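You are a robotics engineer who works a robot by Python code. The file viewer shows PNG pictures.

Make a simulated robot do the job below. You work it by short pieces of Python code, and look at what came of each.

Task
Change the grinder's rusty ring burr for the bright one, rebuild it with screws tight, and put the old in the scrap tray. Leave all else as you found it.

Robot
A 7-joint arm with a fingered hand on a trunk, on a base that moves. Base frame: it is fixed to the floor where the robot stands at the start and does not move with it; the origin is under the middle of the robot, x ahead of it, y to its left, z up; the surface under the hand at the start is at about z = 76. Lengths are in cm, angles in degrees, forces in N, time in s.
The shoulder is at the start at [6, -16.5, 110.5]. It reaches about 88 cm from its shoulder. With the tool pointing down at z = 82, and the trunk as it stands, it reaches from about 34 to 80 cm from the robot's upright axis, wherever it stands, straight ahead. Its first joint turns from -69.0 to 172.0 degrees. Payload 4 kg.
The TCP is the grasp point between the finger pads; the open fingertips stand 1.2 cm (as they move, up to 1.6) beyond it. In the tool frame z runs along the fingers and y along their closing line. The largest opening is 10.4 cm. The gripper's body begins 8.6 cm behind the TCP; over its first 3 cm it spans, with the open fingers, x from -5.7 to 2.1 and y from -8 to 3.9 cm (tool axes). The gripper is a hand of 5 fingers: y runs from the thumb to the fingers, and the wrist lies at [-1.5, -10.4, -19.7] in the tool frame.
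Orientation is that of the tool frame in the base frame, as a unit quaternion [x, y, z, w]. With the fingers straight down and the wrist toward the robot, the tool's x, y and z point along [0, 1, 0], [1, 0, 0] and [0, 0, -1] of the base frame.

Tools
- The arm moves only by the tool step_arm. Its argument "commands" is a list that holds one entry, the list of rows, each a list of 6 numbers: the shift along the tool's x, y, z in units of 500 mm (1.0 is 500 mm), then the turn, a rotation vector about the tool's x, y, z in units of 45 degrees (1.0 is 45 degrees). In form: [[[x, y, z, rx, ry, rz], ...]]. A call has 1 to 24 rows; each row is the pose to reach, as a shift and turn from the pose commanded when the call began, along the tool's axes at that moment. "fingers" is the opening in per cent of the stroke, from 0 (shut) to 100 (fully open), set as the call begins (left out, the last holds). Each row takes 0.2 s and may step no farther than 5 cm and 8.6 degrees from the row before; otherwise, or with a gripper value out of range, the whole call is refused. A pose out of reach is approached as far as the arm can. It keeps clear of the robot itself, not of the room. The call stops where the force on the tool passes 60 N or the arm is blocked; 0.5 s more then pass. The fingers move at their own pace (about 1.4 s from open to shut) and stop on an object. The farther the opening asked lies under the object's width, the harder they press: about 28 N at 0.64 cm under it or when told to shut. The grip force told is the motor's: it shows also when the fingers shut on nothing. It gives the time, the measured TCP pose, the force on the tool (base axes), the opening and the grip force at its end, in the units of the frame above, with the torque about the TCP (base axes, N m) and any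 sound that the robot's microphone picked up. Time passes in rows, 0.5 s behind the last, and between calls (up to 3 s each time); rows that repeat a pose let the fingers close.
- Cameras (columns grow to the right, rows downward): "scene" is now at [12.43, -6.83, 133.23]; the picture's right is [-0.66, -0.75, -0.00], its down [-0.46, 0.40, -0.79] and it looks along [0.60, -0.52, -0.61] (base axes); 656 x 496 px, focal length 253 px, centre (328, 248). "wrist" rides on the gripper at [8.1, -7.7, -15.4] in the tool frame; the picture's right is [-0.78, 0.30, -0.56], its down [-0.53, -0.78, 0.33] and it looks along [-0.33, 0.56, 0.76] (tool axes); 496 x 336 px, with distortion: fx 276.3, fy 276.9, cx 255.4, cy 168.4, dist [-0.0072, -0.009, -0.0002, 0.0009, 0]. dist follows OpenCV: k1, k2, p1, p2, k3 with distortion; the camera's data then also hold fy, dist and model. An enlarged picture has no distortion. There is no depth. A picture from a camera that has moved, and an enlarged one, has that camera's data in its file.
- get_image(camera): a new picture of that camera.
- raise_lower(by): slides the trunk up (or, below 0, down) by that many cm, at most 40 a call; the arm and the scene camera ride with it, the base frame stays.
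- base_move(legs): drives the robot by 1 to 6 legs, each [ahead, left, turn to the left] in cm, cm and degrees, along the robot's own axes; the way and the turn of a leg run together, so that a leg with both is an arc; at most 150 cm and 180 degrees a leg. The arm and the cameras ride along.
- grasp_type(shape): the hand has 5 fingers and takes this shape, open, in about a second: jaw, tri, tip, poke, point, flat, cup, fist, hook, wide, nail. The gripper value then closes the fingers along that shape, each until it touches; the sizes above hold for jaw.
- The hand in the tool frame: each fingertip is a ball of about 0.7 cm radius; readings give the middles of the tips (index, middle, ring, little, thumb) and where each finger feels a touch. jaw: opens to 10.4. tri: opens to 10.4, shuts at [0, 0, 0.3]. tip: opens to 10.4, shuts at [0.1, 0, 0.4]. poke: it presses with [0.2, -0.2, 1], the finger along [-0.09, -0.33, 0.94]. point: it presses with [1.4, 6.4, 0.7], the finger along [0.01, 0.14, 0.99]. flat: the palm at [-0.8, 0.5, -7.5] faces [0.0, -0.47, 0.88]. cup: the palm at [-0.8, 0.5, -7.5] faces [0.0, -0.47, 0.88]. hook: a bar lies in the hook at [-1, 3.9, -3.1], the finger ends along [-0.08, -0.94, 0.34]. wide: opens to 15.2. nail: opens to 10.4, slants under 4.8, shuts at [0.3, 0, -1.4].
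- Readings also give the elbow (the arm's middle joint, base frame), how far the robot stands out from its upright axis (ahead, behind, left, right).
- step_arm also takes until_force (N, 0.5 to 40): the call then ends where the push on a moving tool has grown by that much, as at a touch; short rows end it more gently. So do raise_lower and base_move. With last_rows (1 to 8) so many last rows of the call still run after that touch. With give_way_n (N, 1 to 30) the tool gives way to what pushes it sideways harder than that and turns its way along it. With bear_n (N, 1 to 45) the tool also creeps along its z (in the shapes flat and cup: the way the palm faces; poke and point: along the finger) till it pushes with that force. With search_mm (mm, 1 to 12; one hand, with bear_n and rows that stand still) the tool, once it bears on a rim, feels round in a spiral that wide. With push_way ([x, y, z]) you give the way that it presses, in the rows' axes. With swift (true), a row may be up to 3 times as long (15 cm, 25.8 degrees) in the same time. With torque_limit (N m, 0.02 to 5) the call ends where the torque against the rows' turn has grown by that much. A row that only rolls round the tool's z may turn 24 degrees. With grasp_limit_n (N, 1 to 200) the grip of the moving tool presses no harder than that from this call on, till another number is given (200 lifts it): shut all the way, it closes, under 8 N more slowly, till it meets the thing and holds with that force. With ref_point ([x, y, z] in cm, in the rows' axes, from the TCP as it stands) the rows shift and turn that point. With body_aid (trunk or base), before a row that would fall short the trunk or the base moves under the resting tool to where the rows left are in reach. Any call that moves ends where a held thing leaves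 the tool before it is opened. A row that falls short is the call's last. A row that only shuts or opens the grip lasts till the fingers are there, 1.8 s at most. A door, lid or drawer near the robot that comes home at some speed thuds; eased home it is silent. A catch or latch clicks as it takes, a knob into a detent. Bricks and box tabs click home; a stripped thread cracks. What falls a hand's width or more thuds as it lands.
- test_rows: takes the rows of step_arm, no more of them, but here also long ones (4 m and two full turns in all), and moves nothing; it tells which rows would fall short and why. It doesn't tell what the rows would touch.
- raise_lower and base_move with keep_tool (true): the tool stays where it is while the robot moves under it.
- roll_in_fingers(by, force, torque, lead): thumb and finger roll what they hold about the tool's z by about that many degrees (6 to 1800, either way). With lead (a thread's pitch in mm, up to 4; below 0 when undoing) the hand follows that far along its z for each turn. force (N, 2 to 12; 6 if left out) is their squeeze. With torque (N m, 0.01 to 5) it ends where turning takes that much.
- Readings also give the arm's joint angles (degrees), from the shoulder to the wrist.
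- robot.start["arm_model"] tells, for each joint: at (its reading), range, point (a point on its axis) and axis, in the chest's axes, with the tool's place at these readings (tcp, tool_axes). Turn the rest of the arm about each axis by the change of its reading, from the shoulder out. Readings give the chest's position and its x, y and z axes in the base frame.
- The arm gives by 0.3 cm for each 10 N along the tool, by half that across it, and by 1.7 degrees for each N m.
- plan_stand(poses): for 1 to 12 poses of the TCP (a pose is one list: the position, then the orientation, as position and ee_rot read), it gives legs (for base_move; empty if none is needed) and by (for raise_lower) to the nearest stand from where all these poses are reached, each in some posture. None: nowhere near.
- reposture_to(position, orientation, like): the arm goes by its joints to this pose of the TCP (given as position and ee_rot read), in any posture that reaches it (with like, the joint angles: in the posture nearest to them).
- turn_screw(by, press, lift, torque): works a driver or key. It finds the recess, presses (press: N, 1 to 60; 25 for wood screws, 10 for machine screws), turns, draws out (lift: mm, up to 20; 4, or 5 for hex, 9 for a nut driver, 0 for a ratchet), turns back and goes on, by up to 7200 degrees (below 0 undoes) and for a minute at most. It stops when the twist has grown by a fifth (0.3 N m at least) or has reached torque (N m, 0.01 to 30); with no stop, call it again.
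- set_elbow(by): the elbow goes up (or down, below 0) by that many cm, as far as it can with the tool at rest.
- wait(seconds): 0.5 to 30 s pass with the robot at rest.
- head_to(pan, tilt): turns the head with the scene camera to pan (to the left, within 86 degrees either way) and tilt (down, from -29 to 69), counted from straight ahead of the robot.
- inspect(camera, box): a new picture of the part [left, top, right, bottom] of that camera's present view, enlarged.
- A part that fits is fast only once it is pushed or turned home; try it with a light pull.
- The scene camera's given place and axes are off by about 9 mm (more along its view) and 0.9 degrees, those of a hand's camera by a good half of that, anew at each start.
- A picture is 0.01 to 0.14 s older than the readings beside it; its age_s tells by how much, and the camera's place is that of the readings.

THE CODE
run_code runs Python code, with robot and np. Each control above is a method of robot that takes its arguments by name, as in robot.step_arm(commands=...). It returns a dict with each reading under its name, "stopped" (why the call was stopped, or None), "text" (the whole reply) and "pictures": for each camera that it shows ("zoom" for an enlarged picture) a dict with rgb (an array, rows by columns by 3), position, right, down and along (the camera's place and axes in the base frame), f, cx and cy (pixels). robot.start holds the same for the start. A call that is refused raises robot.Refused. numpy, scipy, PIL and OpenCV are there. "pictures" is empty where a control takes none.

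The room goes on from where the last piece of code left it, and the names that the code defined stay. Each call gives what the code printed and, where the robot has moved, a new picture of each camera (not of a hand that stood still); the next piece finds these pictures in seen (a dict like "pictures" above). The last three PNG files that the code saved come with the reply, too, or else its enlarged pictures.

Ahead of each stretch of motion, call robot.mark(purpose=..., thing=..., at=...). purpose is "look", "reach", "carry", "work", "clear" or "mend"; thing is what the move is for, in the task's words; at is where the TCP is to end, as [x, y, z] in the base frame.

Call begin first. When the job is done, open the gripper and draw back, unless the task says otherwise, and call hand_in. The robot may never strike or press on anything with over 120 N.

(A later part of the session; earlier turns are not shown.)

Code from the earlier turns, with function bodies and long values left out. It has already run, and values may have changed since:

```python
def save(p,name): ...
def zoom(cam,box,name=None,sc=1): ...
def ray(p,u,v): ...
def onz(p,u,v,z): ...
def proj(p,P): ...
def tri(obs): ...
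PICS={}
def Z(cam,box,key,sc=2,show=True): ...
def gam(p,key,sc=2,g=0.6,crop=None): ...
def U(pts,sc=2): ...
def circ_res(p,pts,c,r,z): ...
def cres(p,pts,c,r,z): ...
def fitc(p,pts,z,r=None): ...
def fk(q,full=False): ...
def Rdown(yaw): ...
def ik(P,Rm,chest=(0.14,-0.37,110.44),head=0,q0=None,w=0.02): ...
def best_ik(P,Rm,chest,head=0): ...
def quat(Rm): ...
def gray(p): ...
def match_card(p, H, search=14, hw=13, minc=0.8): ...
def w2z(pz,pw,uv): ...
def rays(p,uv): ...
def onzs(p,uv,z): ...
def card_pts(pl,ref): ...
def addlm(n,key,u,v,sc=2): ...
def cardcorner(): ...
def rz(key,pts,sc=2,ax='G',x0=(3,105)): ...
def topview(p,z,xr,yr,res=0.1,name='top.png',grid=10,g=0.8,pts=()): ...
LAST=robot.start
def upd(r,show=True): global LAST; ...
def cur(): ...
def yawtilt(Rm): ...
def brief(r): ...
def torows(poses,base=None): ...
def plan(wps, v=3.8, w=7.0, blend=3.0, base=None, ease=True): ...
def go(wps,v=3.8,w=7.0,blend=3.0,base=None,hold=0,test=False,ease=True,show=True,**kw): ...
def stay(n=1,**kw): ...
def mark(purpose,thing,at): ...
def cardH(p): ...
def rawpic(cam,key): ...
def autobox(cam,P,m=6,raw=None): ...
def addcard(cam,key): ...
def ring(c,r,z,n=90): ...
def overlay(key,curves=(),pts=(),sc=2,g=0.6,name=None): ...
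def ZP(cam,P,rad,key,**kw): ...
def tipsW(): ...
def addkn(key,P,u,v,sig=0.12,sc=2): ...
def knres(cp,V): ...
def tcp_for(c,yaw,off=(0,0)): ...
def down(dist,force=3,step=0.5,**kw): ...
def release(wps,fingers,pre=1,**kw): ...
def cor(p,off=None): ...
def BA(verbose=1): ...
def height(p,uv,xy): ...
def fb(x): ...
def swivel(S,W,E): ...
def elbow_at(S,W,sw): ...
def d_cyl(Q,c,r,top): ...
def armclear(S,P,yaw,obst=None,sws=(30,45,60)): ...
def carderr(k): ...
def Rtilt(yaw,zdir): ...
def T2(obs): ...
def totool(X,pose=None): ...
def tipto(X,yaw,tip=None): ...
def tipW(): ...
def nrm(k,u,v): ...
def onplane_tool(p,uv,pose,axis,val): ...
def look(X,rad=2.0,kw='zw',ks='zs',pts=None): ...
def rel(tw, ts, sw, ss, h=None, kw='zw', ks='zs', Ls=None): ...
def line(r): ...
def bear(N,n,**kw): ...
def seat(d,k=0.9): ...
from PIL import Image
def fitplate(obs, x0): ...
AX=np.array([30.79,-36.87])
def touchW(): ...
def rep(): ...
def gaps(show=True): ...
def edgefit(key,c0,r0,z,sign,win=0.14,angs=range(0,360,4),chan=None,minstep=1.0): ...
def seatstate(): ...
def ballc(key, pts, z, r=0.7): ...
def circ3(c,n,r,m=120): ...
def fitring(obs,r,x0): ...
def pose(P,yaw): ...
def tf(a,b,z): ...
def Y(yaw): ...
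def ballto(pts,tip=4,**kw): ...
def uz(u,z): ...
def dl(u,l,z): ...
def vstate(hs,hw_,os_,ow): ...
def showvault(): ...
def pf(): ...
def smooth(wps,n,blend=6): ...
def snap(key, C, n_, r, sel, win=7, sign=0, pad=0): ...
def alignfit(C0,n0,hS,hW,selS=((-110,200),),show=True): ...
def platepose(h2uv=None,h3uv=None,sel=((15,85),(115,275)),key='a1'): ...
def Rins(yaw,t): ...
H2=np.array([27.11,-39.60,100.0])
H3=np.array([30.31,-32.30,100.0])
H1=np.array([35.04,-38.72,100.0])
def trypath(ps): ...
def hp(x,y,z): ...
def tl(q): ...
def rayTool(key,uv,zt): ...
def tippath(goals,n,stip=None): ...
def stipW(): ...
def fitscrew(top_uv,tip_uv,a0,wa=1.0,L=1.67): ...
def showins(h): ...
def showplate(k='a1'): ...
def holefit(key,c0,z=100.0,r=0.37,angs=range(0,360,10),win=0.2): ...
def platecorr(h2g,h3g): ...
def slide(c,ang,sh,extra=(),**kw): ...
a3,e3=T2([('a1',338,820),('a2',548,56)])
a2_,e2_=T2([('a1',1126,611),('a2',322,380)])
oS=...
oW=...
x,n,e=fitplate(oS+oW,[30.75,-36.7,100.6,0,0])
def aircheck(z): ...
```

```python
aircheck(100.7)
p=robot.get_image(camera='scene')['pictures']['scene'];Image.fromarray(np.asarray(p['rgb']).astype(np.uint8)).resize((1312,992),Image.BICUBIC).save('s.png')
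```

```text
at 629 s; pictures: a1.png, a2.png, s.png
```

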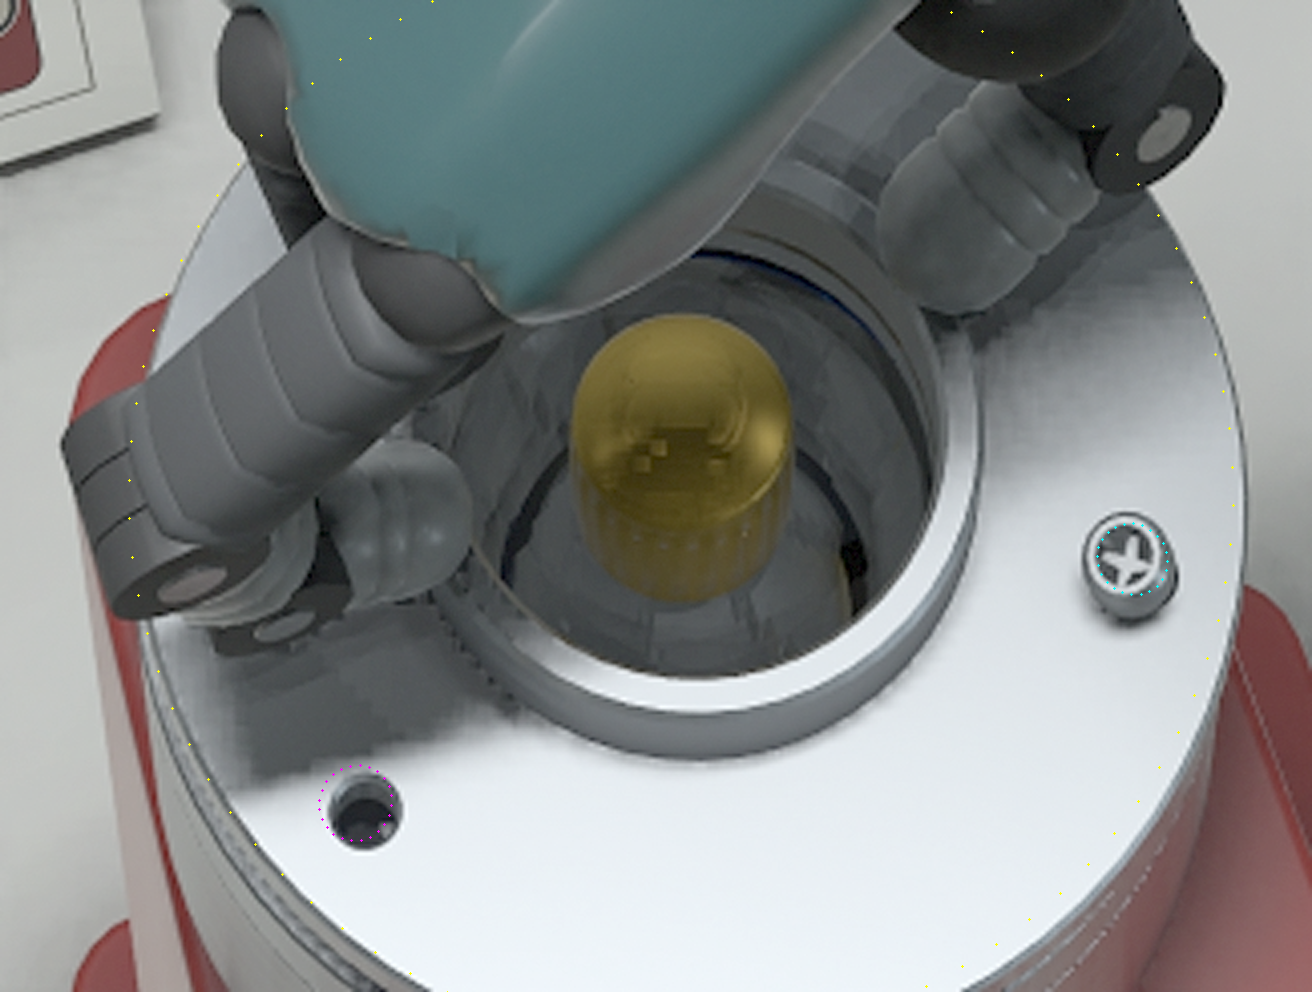

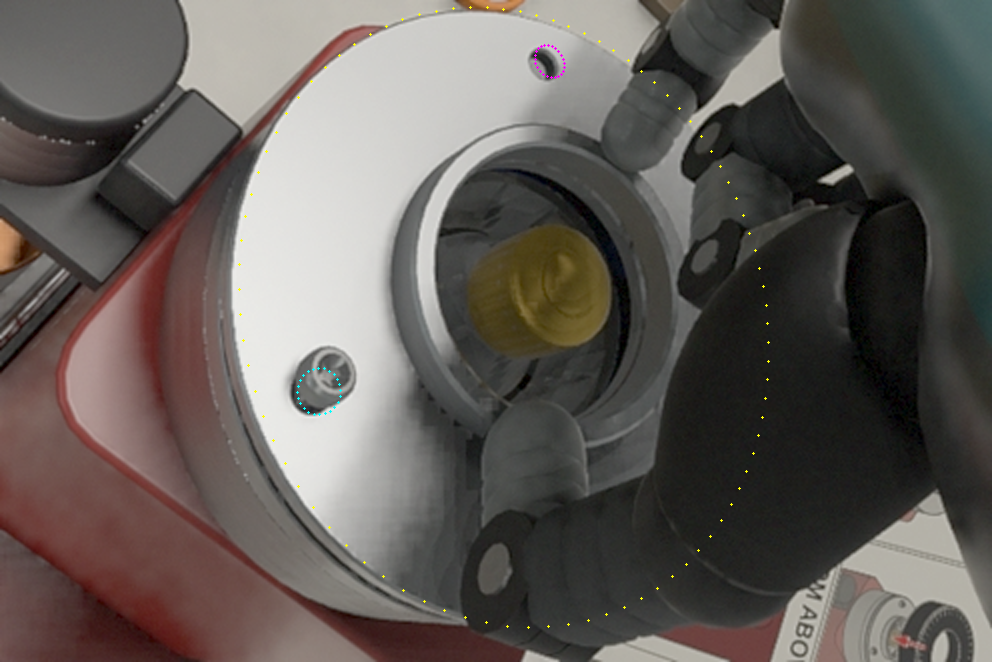

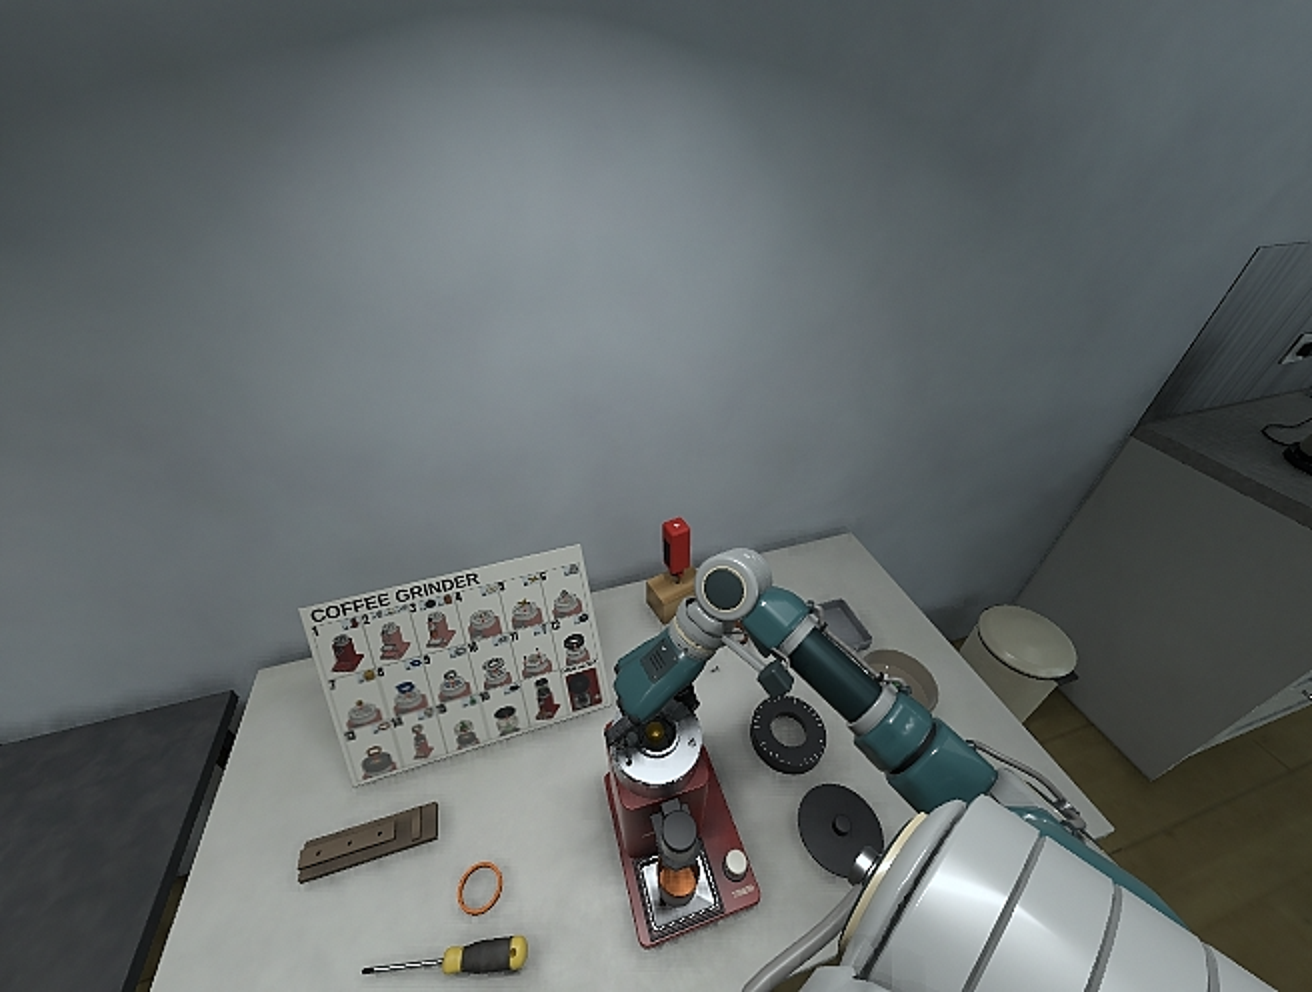

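```python
ZP('scene',np.array([H2[0],H2[1],100.8]),1.6,'b1');overlay('b1',curves=[ring(H2,0.35,100.7,24)])
ZP('wrist',np.array([H2[0],H2[1],100.8]),1.8,'b2');overlay('b2',curves=[ring(H2,0.35,100.7,24)])
ZP('scene',np.array([H3[0],H3[1],100.6]),1.6,'b3');overlay('b3',curves=[ring(H3,0.35,100.7,24),ring(H3,0.275,99.55,24)])
```

```text
at 629 s; pictures: b1.png, b2.png, b3.png
```

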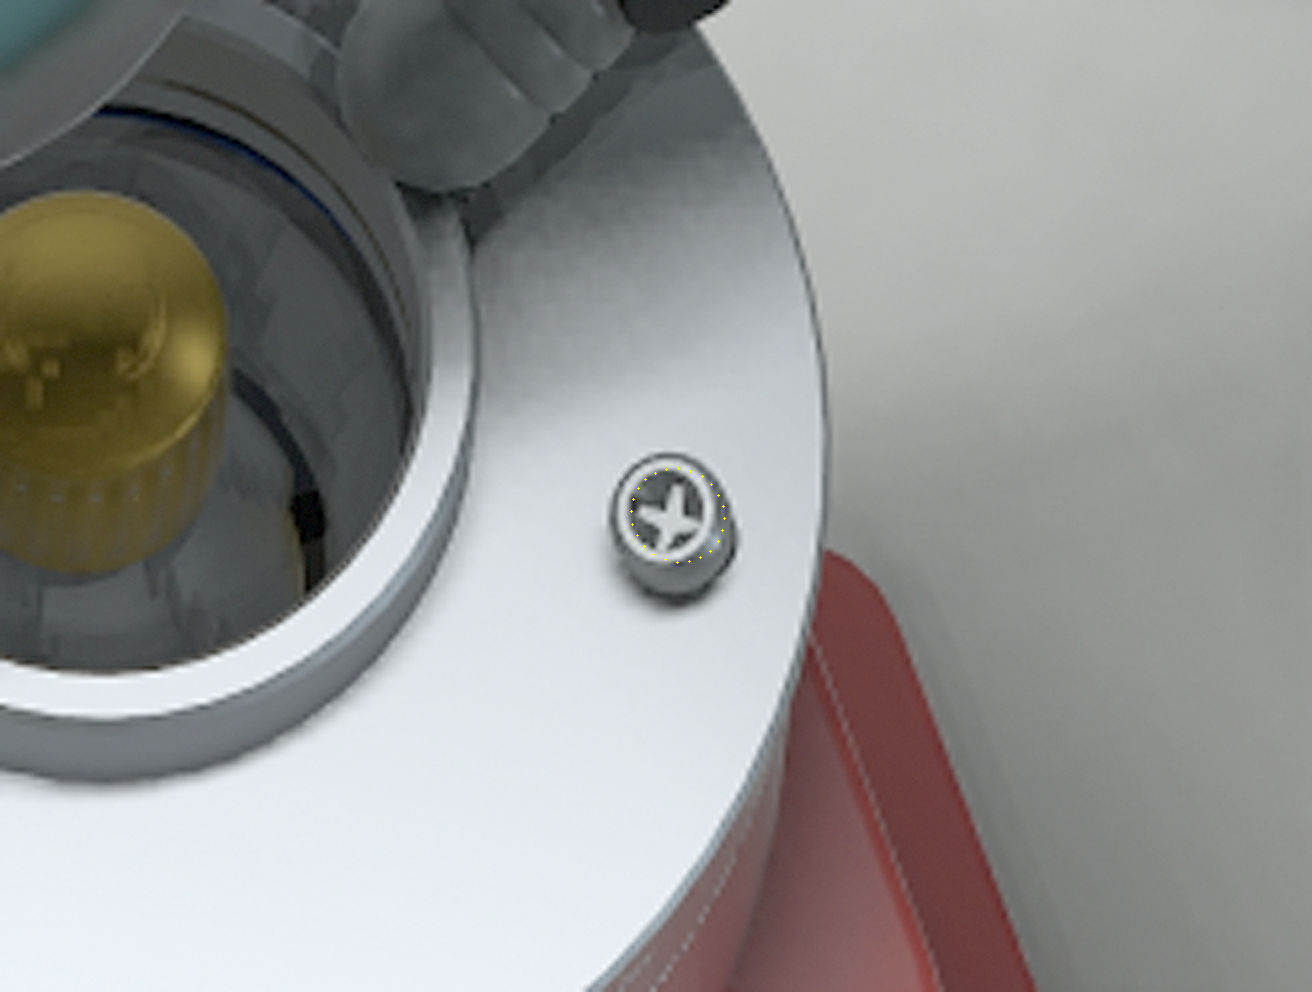

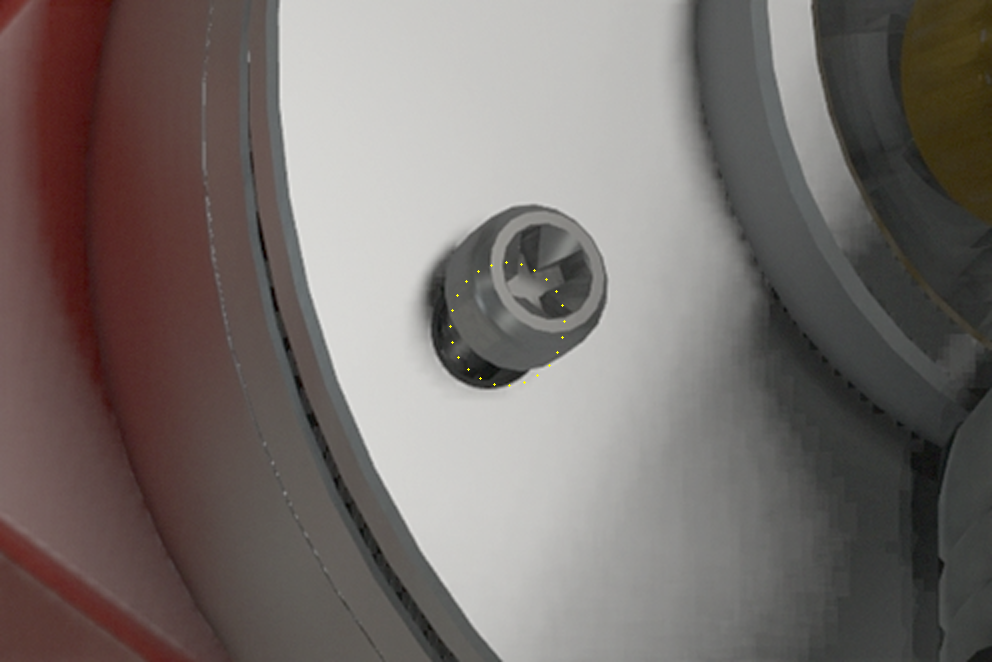

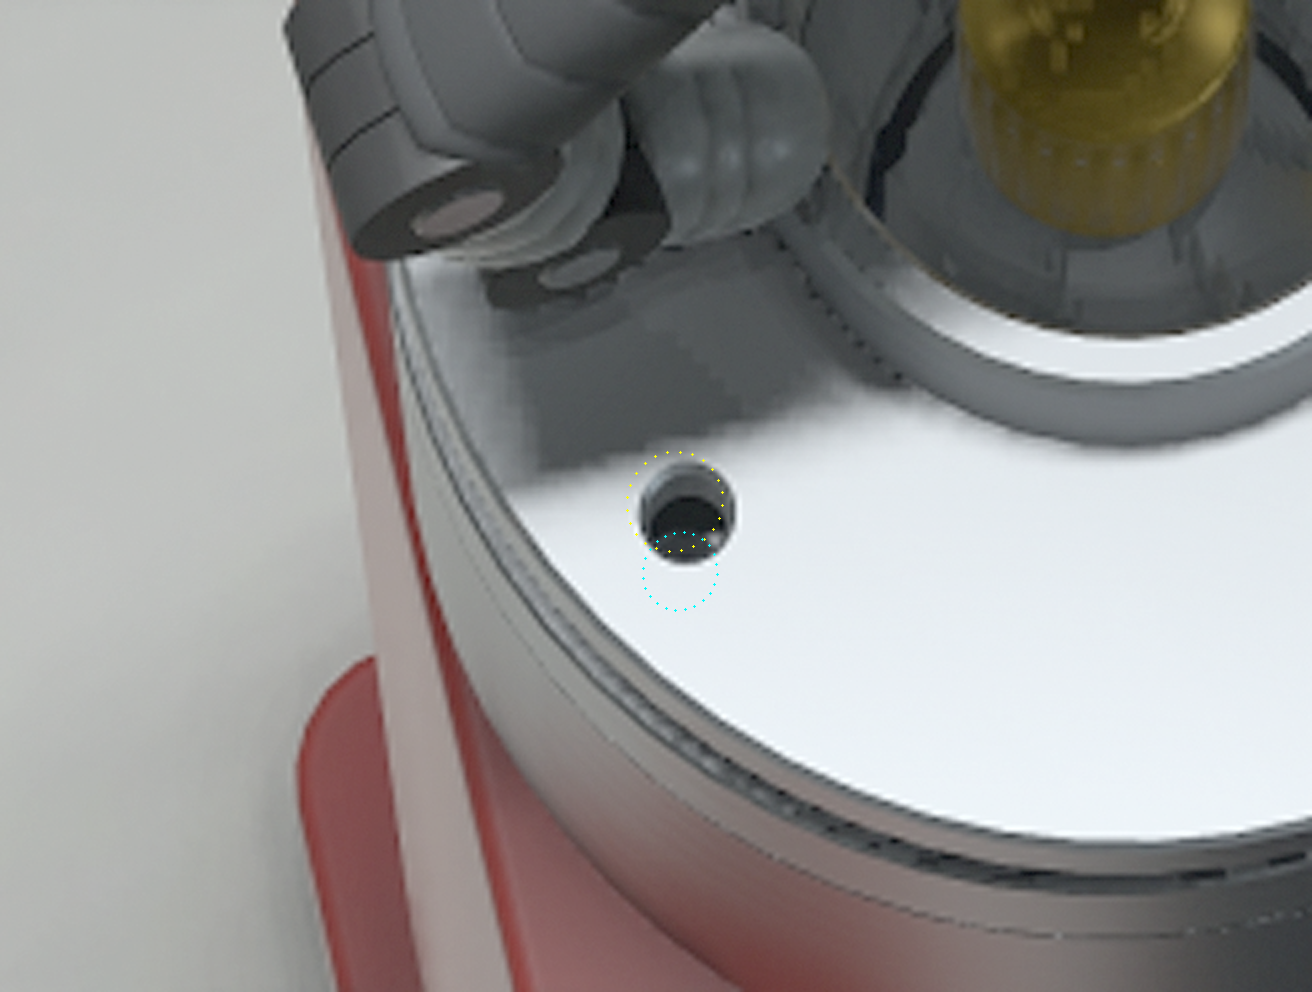

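```python
top=T2([('b1',663,510),('b2',548,270)]);print('top',top)
print('hole',T2([('b1',680,552),('b2',492,326)]))
print('hole3',T2([('a1',365,811),('a2',543,63)]))
print(H2,H3)
```

```text
top (array([ 27.07, -39.36, 101.21]), [np.float64(0.021968817044817908), np.float64(0.021968817044814123)])
hole (array([ 27.08, -39.56, 100.35]), [np.float64(0.06621660494688482), np.float64(0.0662166049468814)])
hole3 (array([ 30.22, -32.34, 100.61]), [np.float64(0.0021559146412048857), np.float64(0.002155914641218)])
[ 27.11 -39.6  100.  ] [ 30.31 -32.3  100.  ]
at 629 s; pictures: none, as the robot has not moved
```

```python
P,Rm=cur()
mark('work','burr plate',P+[0.1,0,0])
ps=[(P+np.array(o),Rm) for o in [(0.05,0.15,0),(0.1,0.3,0),(0.2,0.25,0),(0.2,0.05,0),(0.12,-0.08,0),(0.1,0,0),(0.1,0,0)]]
r=upd(robot.step_arm(commands=[torows(ps)]),False);line(r);pf()
aircheck(100.6)
```

```text
t 630.4 P [31.1, -36.95, 101.07] F [0.1, 0.8, -2.0] mean None T [0.02, -0.04, 0.03] None None
   [0.11, 3.02, -1.21] [0.09, -3.2, -1.05] [[-0.15, 2.73, -0.53], None, None, None, [0.06, -2.91, -0.31]] 5.2 9.8
at 630 s; pictures: scene, wrist, a1.png, a2.png
```

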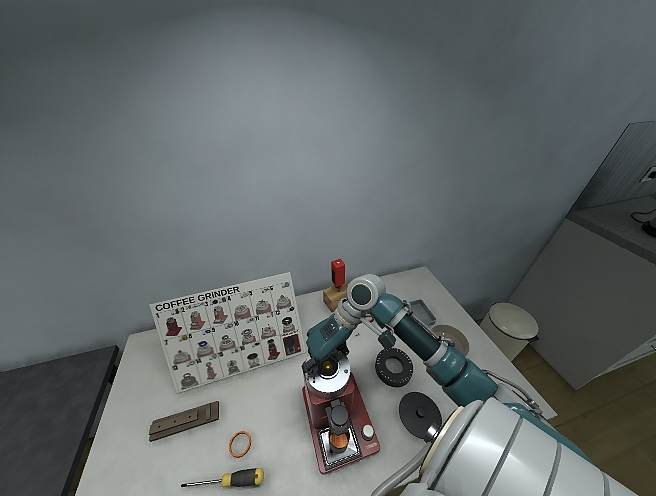

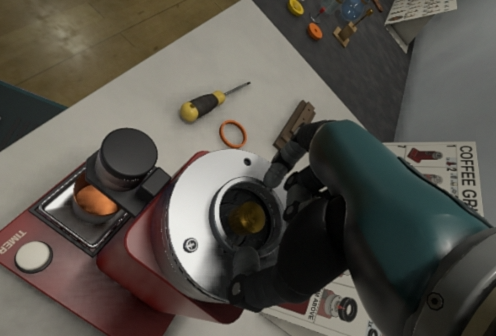

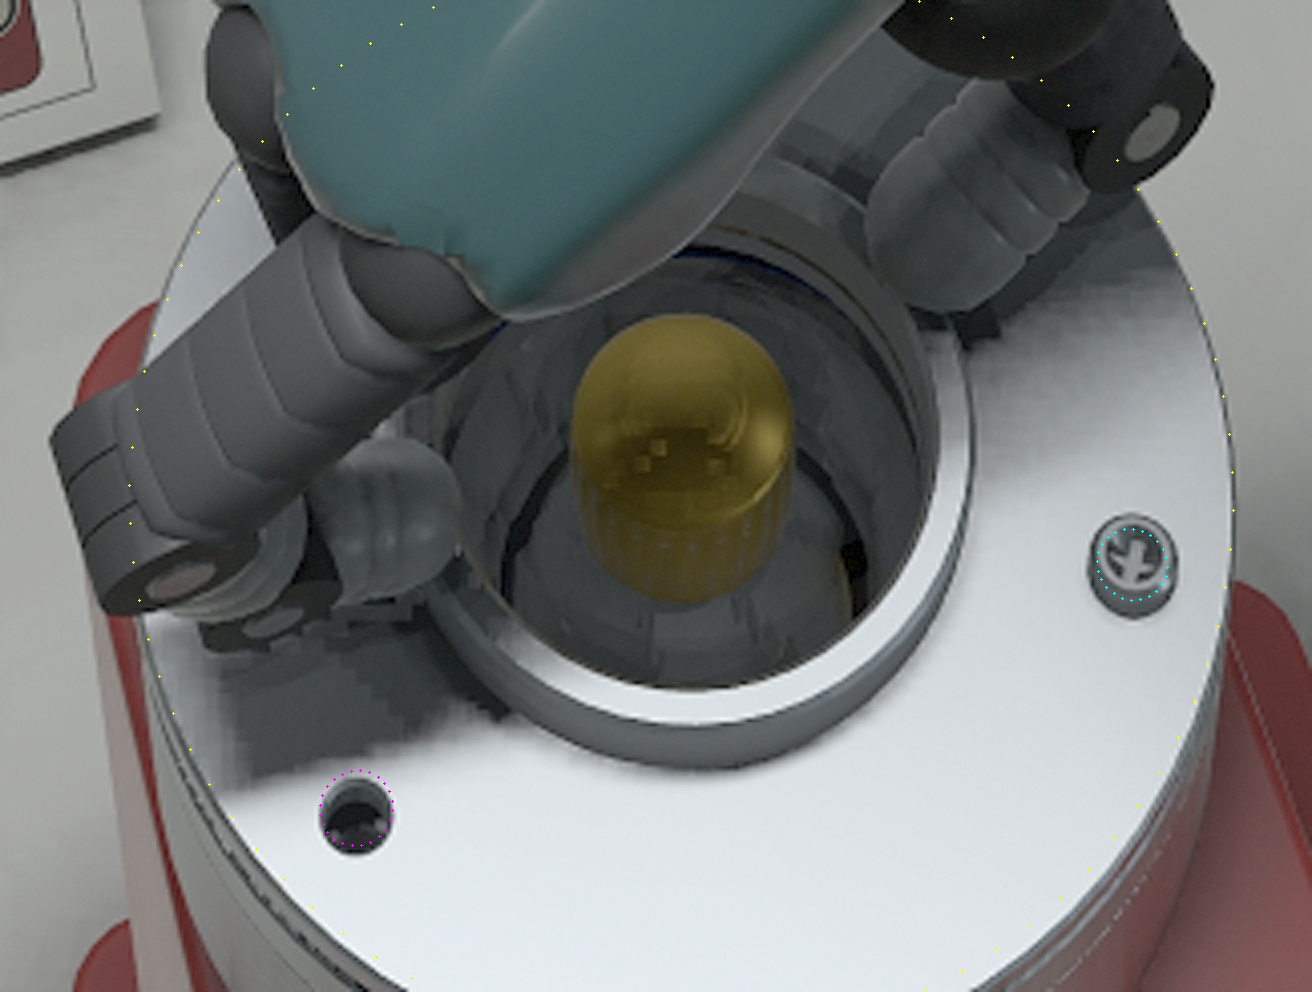

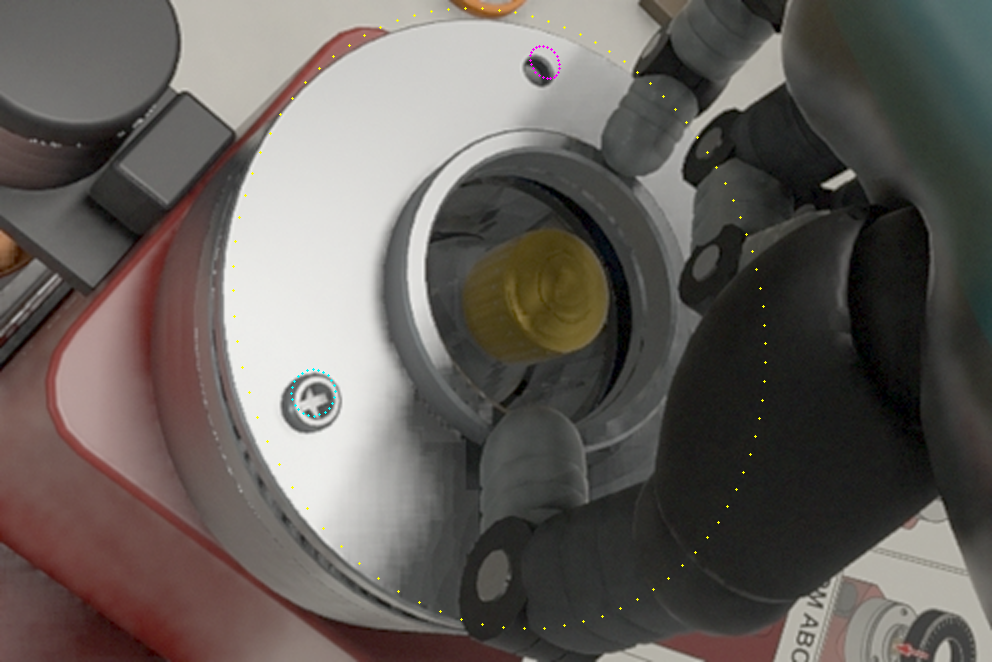

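```python
print('top',T2([('a1',1133,554),('a2',314,401)]))
print('hole3',T2([('a1',357,816),('a2',539,69)]))
ZP('scene',np.array([H2[0],H2[1],100.4]),1.6,'b1');overlay('b1',curves=[ring(H2,0.35,100.5,24)])
ZP('wrist',np.array([H2[0],H2[1],100.4]),1.8,'b2');overlay('b2',curves=[ring(H2,0.35,100.5,24)])
ZP('scene',np.array([H3[0],H3[1],100.6]),1.6,'b3');overlay('b3',curves=[ring(H3,0.35,100.45,24),ring(H3,0.275,99.55,24)])
```

```text
top (array([ 27.19, -39.71, 100.51]), [np.float64(0.008293816173100646), np.float64(0.008293816173093606)])
hole3 (array([ 30.35, -32.33, 100.32]), [np.float64(0.0053549643432700585), np.float64(0.005354964343271052)])
at 630 s; pictures: b1.png, b2.png, b3.png
```

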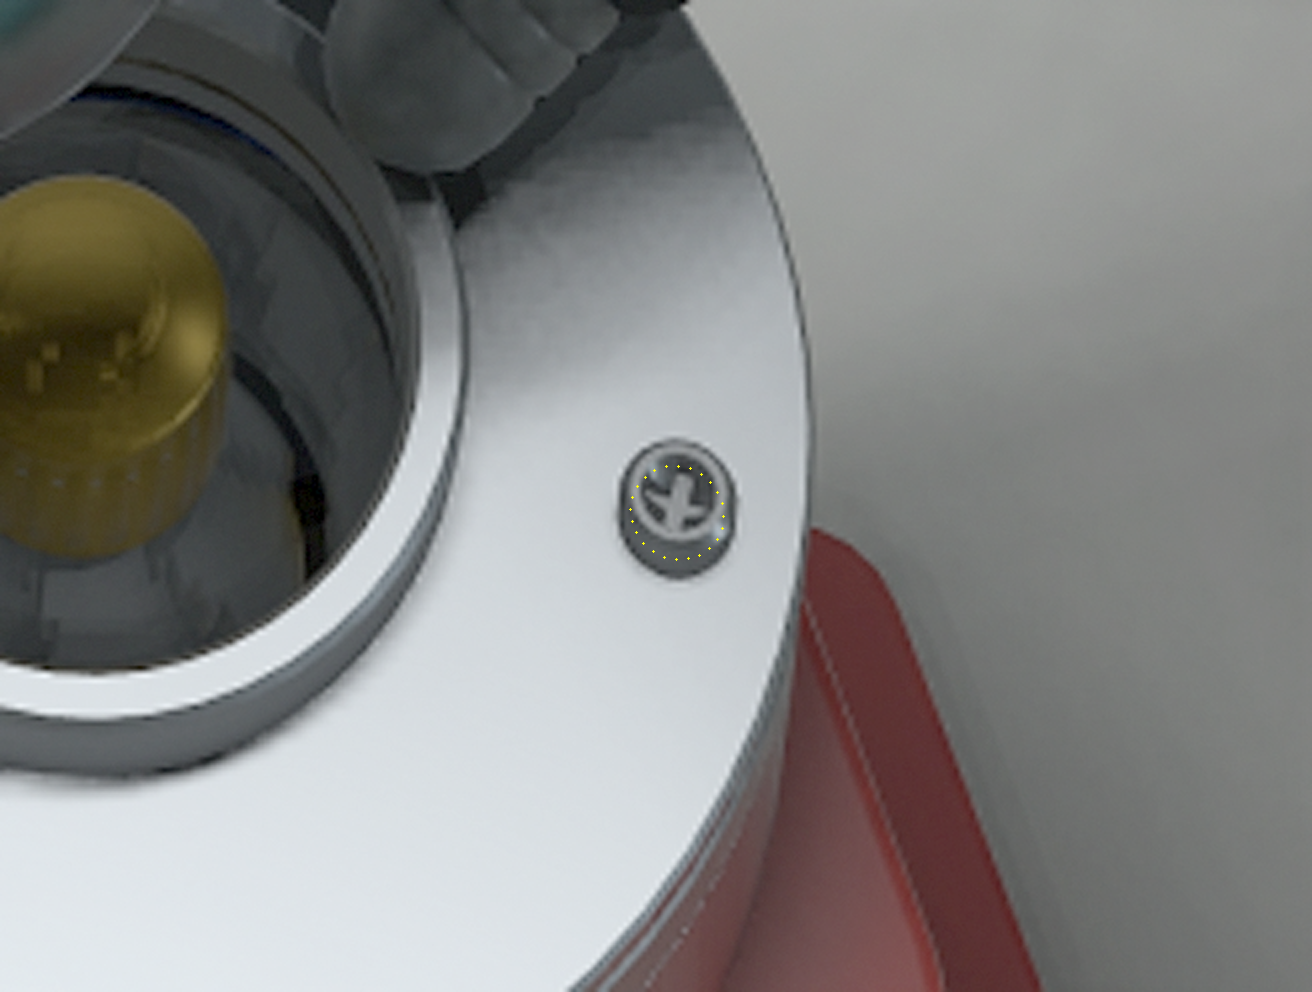

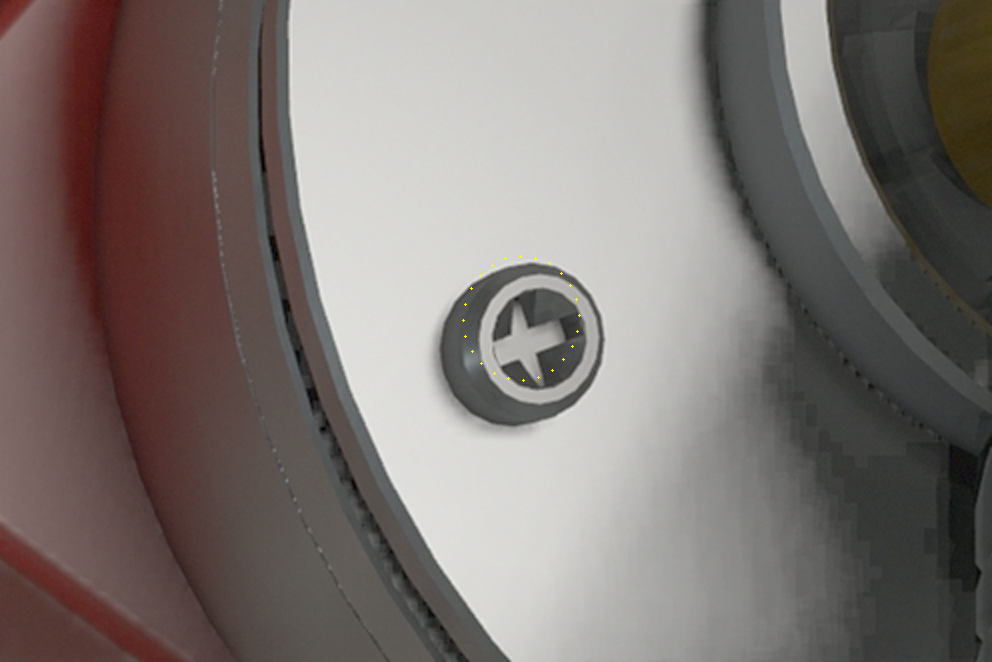

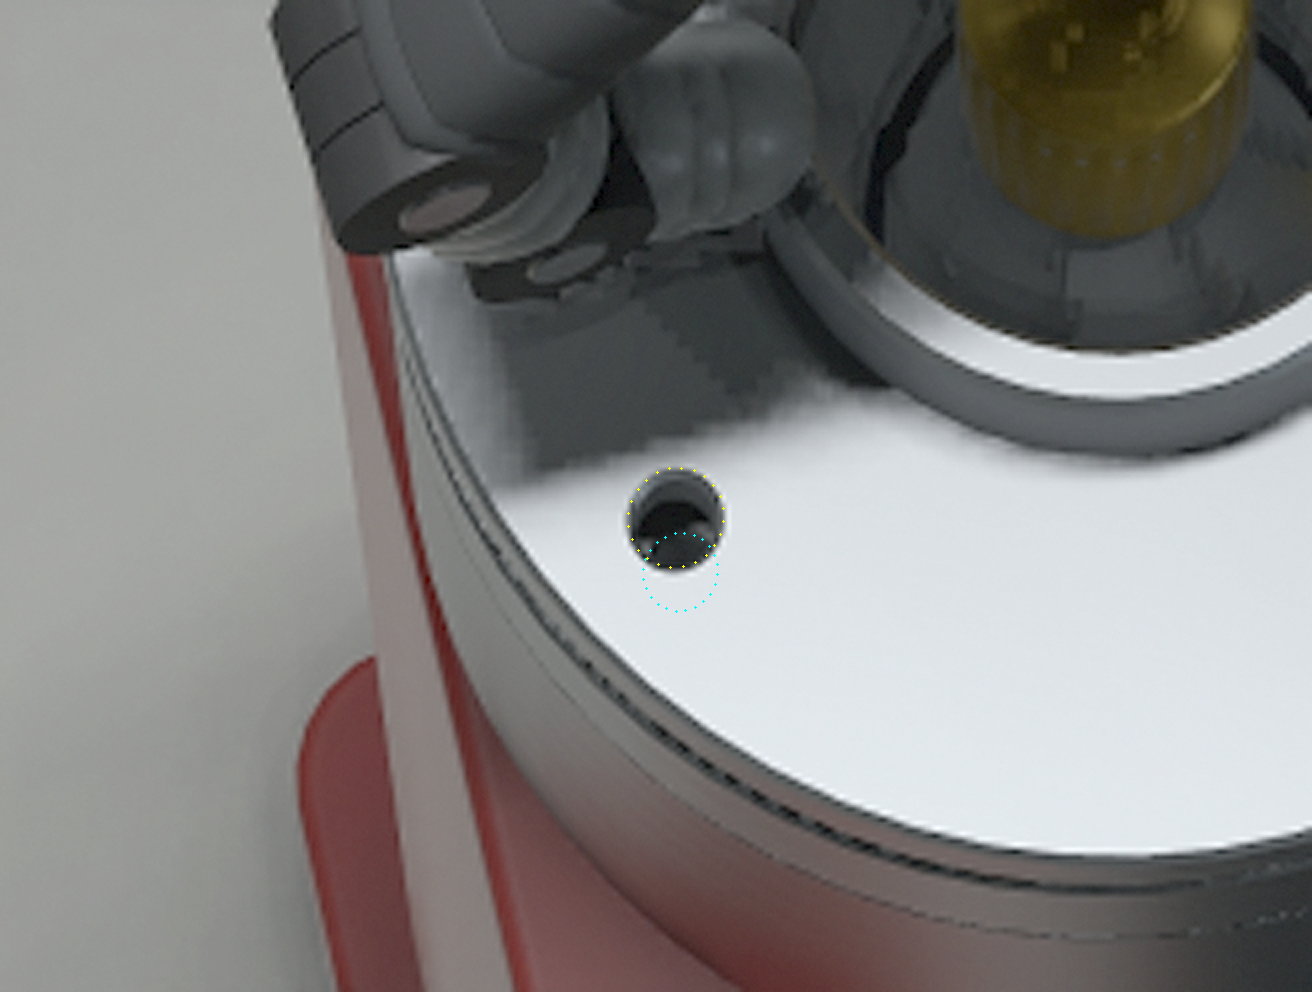

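```python
mark('carry','burr plate',cur()[0]-[0,0,0.5])
r=upd(robot.raise_lower(by=-0.5,until_force=3),False);line(r);pf()
aircheck(100.0)
```

```text
t 631.2 P [31.12, -36.79, 100.58] F [0.0, 0.5, -0.7] mean None T [0.01, 0.02, 0.03] None None
   [0.11, 3.02, -1.21] [0.01, -3.23, -1.13] [[-0.19, 2.75, -0.52], None, None, None, [0.01, -2.83, -0.32]] 5.22 9.7
at 631 s; pictures: scene, wrist, a1.png, a2.png
```

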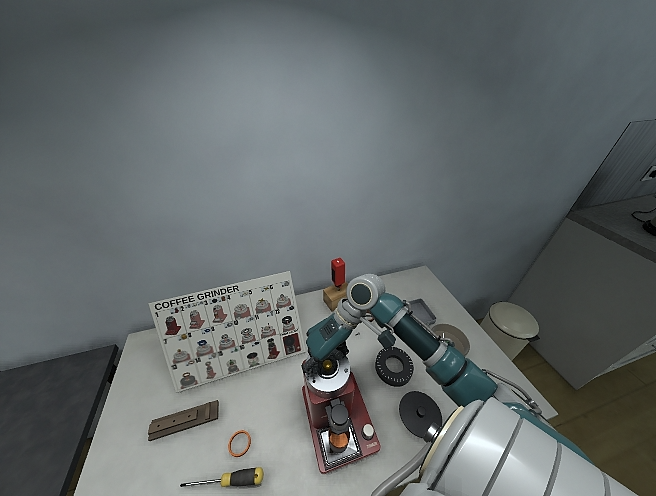

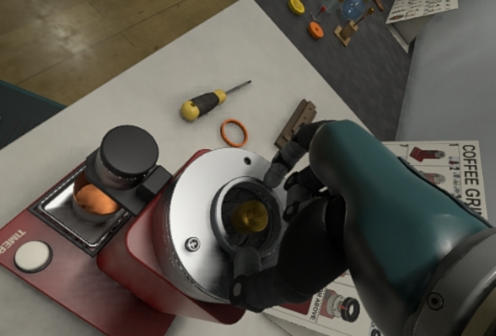

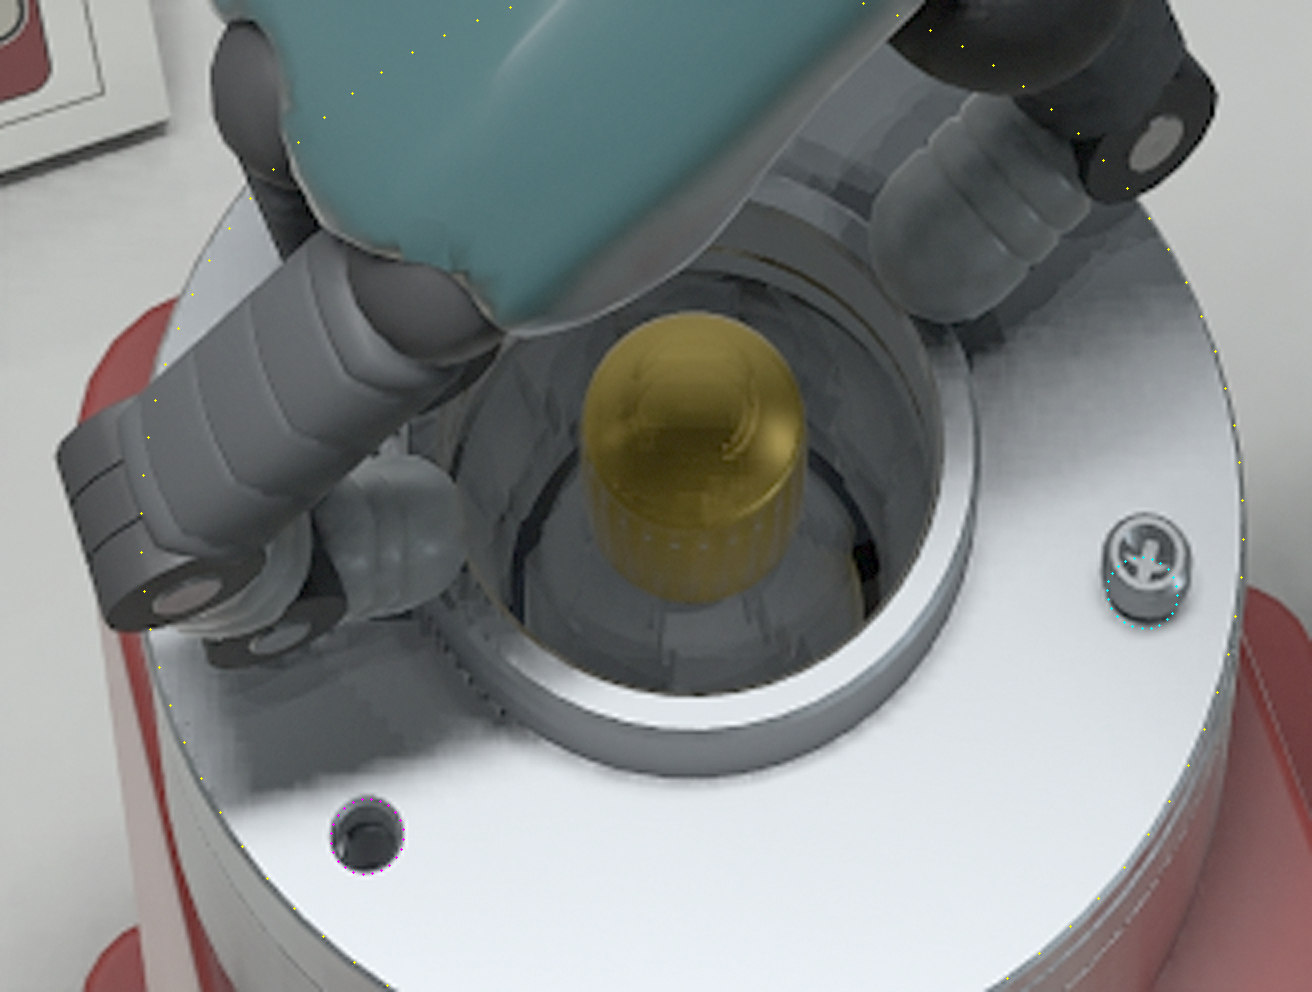

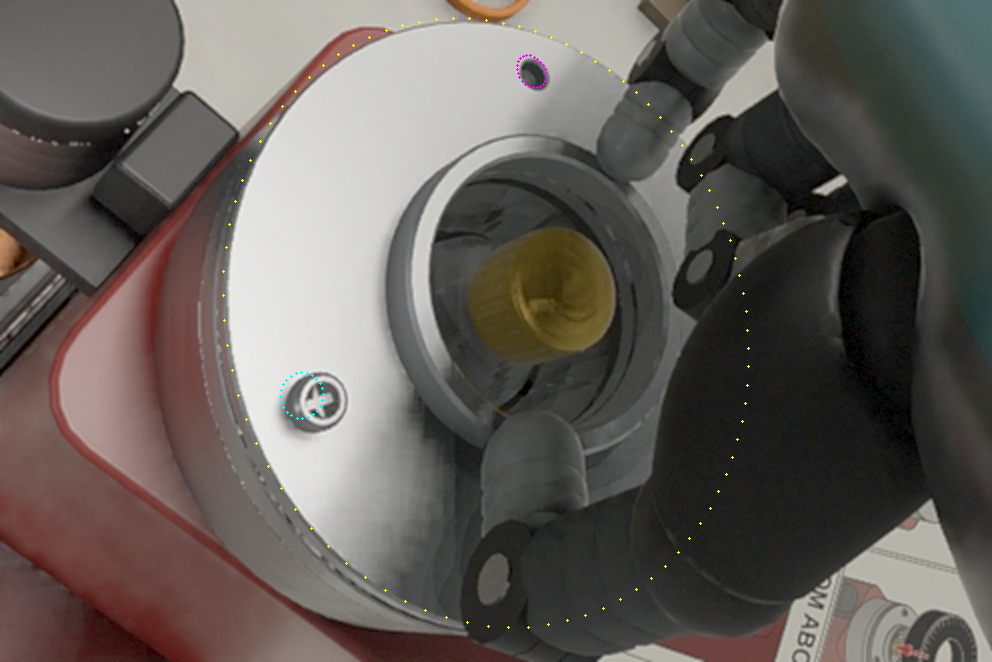

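```python
mark('clear','burr plate',cur()[0]+[0,0,2.5])
r=upd(robot.step_arm(commands=[[[0]*6]],fingers=58),False);line(r);pf()
r=upd(robot.raise_lower(by=2.5),False);line(r);pf()
aircheck(100.0)
```

```text
t 632.2 P [31.18, -36.89, 100.66] F [0.3, -0.1, 1.6] mean [-0.03, -0.16, 0.03] T [-0.09, 0.03, -0.01] None None
   [0.05, 3.47, -0.56] [-0.2, -3.55, -0.47] [None, None, None, None, [-0.51, -3.39, 0.28]] 5.92 0.1
  t 633.4 P [31.17, -36.93, 102.95] F [-0.3, 0.3, -0.9] mean None T [0.02, 0.01, -0.01] None None
   [0.02, 3.77, -0.47] [0.0, -3.8, -0.59] None 5.98 0.0
at 633 s; pictures: scene, wrist, a1.png, a2.png
```

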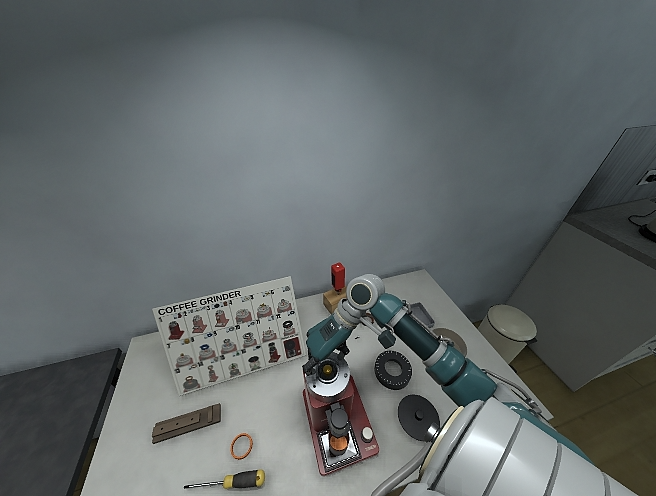

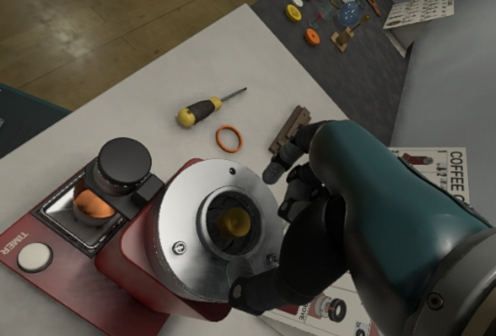

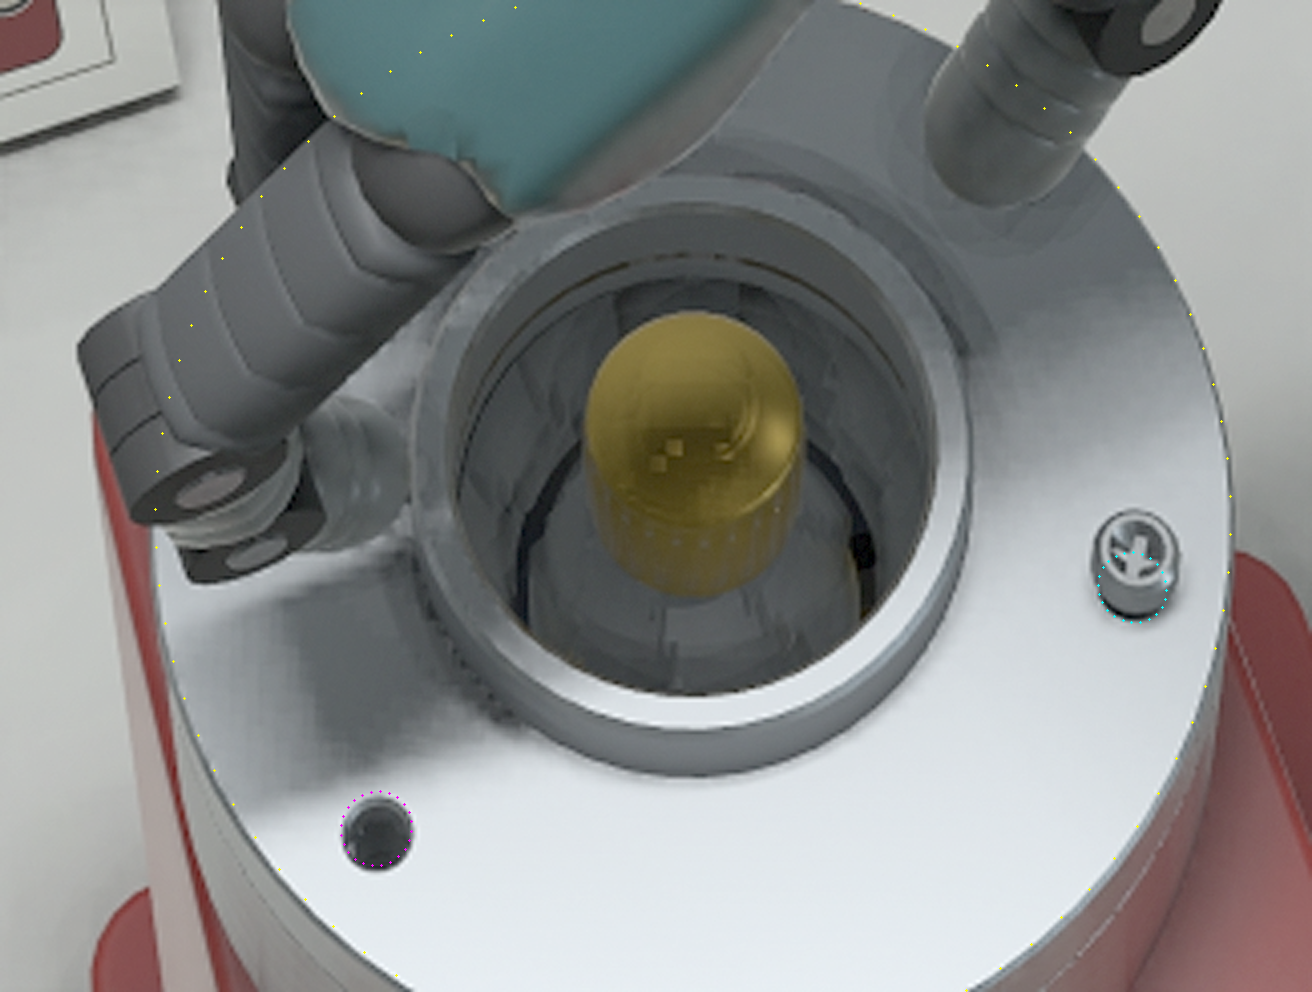

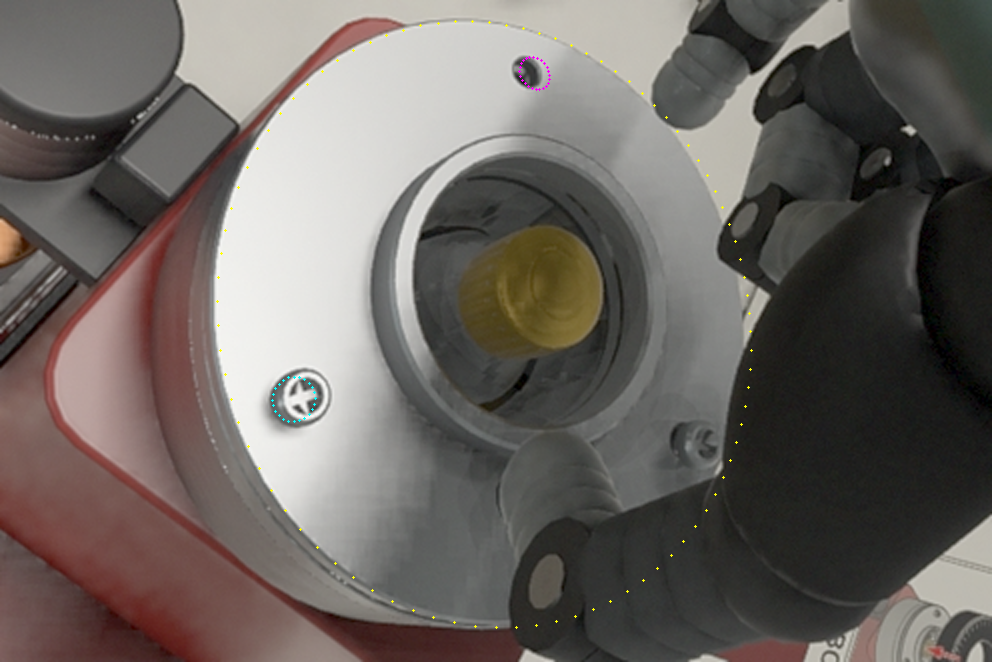

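```python
ZP('wrist',np.array([H1[0],H1[1],100.3]),1.8,'b2');overlay('b2',curves=[ring(H1,0.35,100.0,24),ring(H1,0.38,100.5,24)])
ZP('scene',np.array([H3[0],H3[1],100.]),1.6,'b3');overlay('b3',curves=[ring(H3,0.35,100.,24),ring(H3,0.275,99.55,24)])
print(T2([('a1',1135,547),('a2',305,396)]),T2([('a1',377,833),('a2',528,72)]))
```

```text
(array([ 27.12, -39.65, 100.7 ]), [np.float64(0.05462062886311254), np.float64(0.05462062886311302)]) (array([ 30.25, -32.28,  99.92]), [np.float64(0.04418562203373916), np.float64(0.04418562203374026)])
at 633 s; pictures: b2.png, b3.png
```

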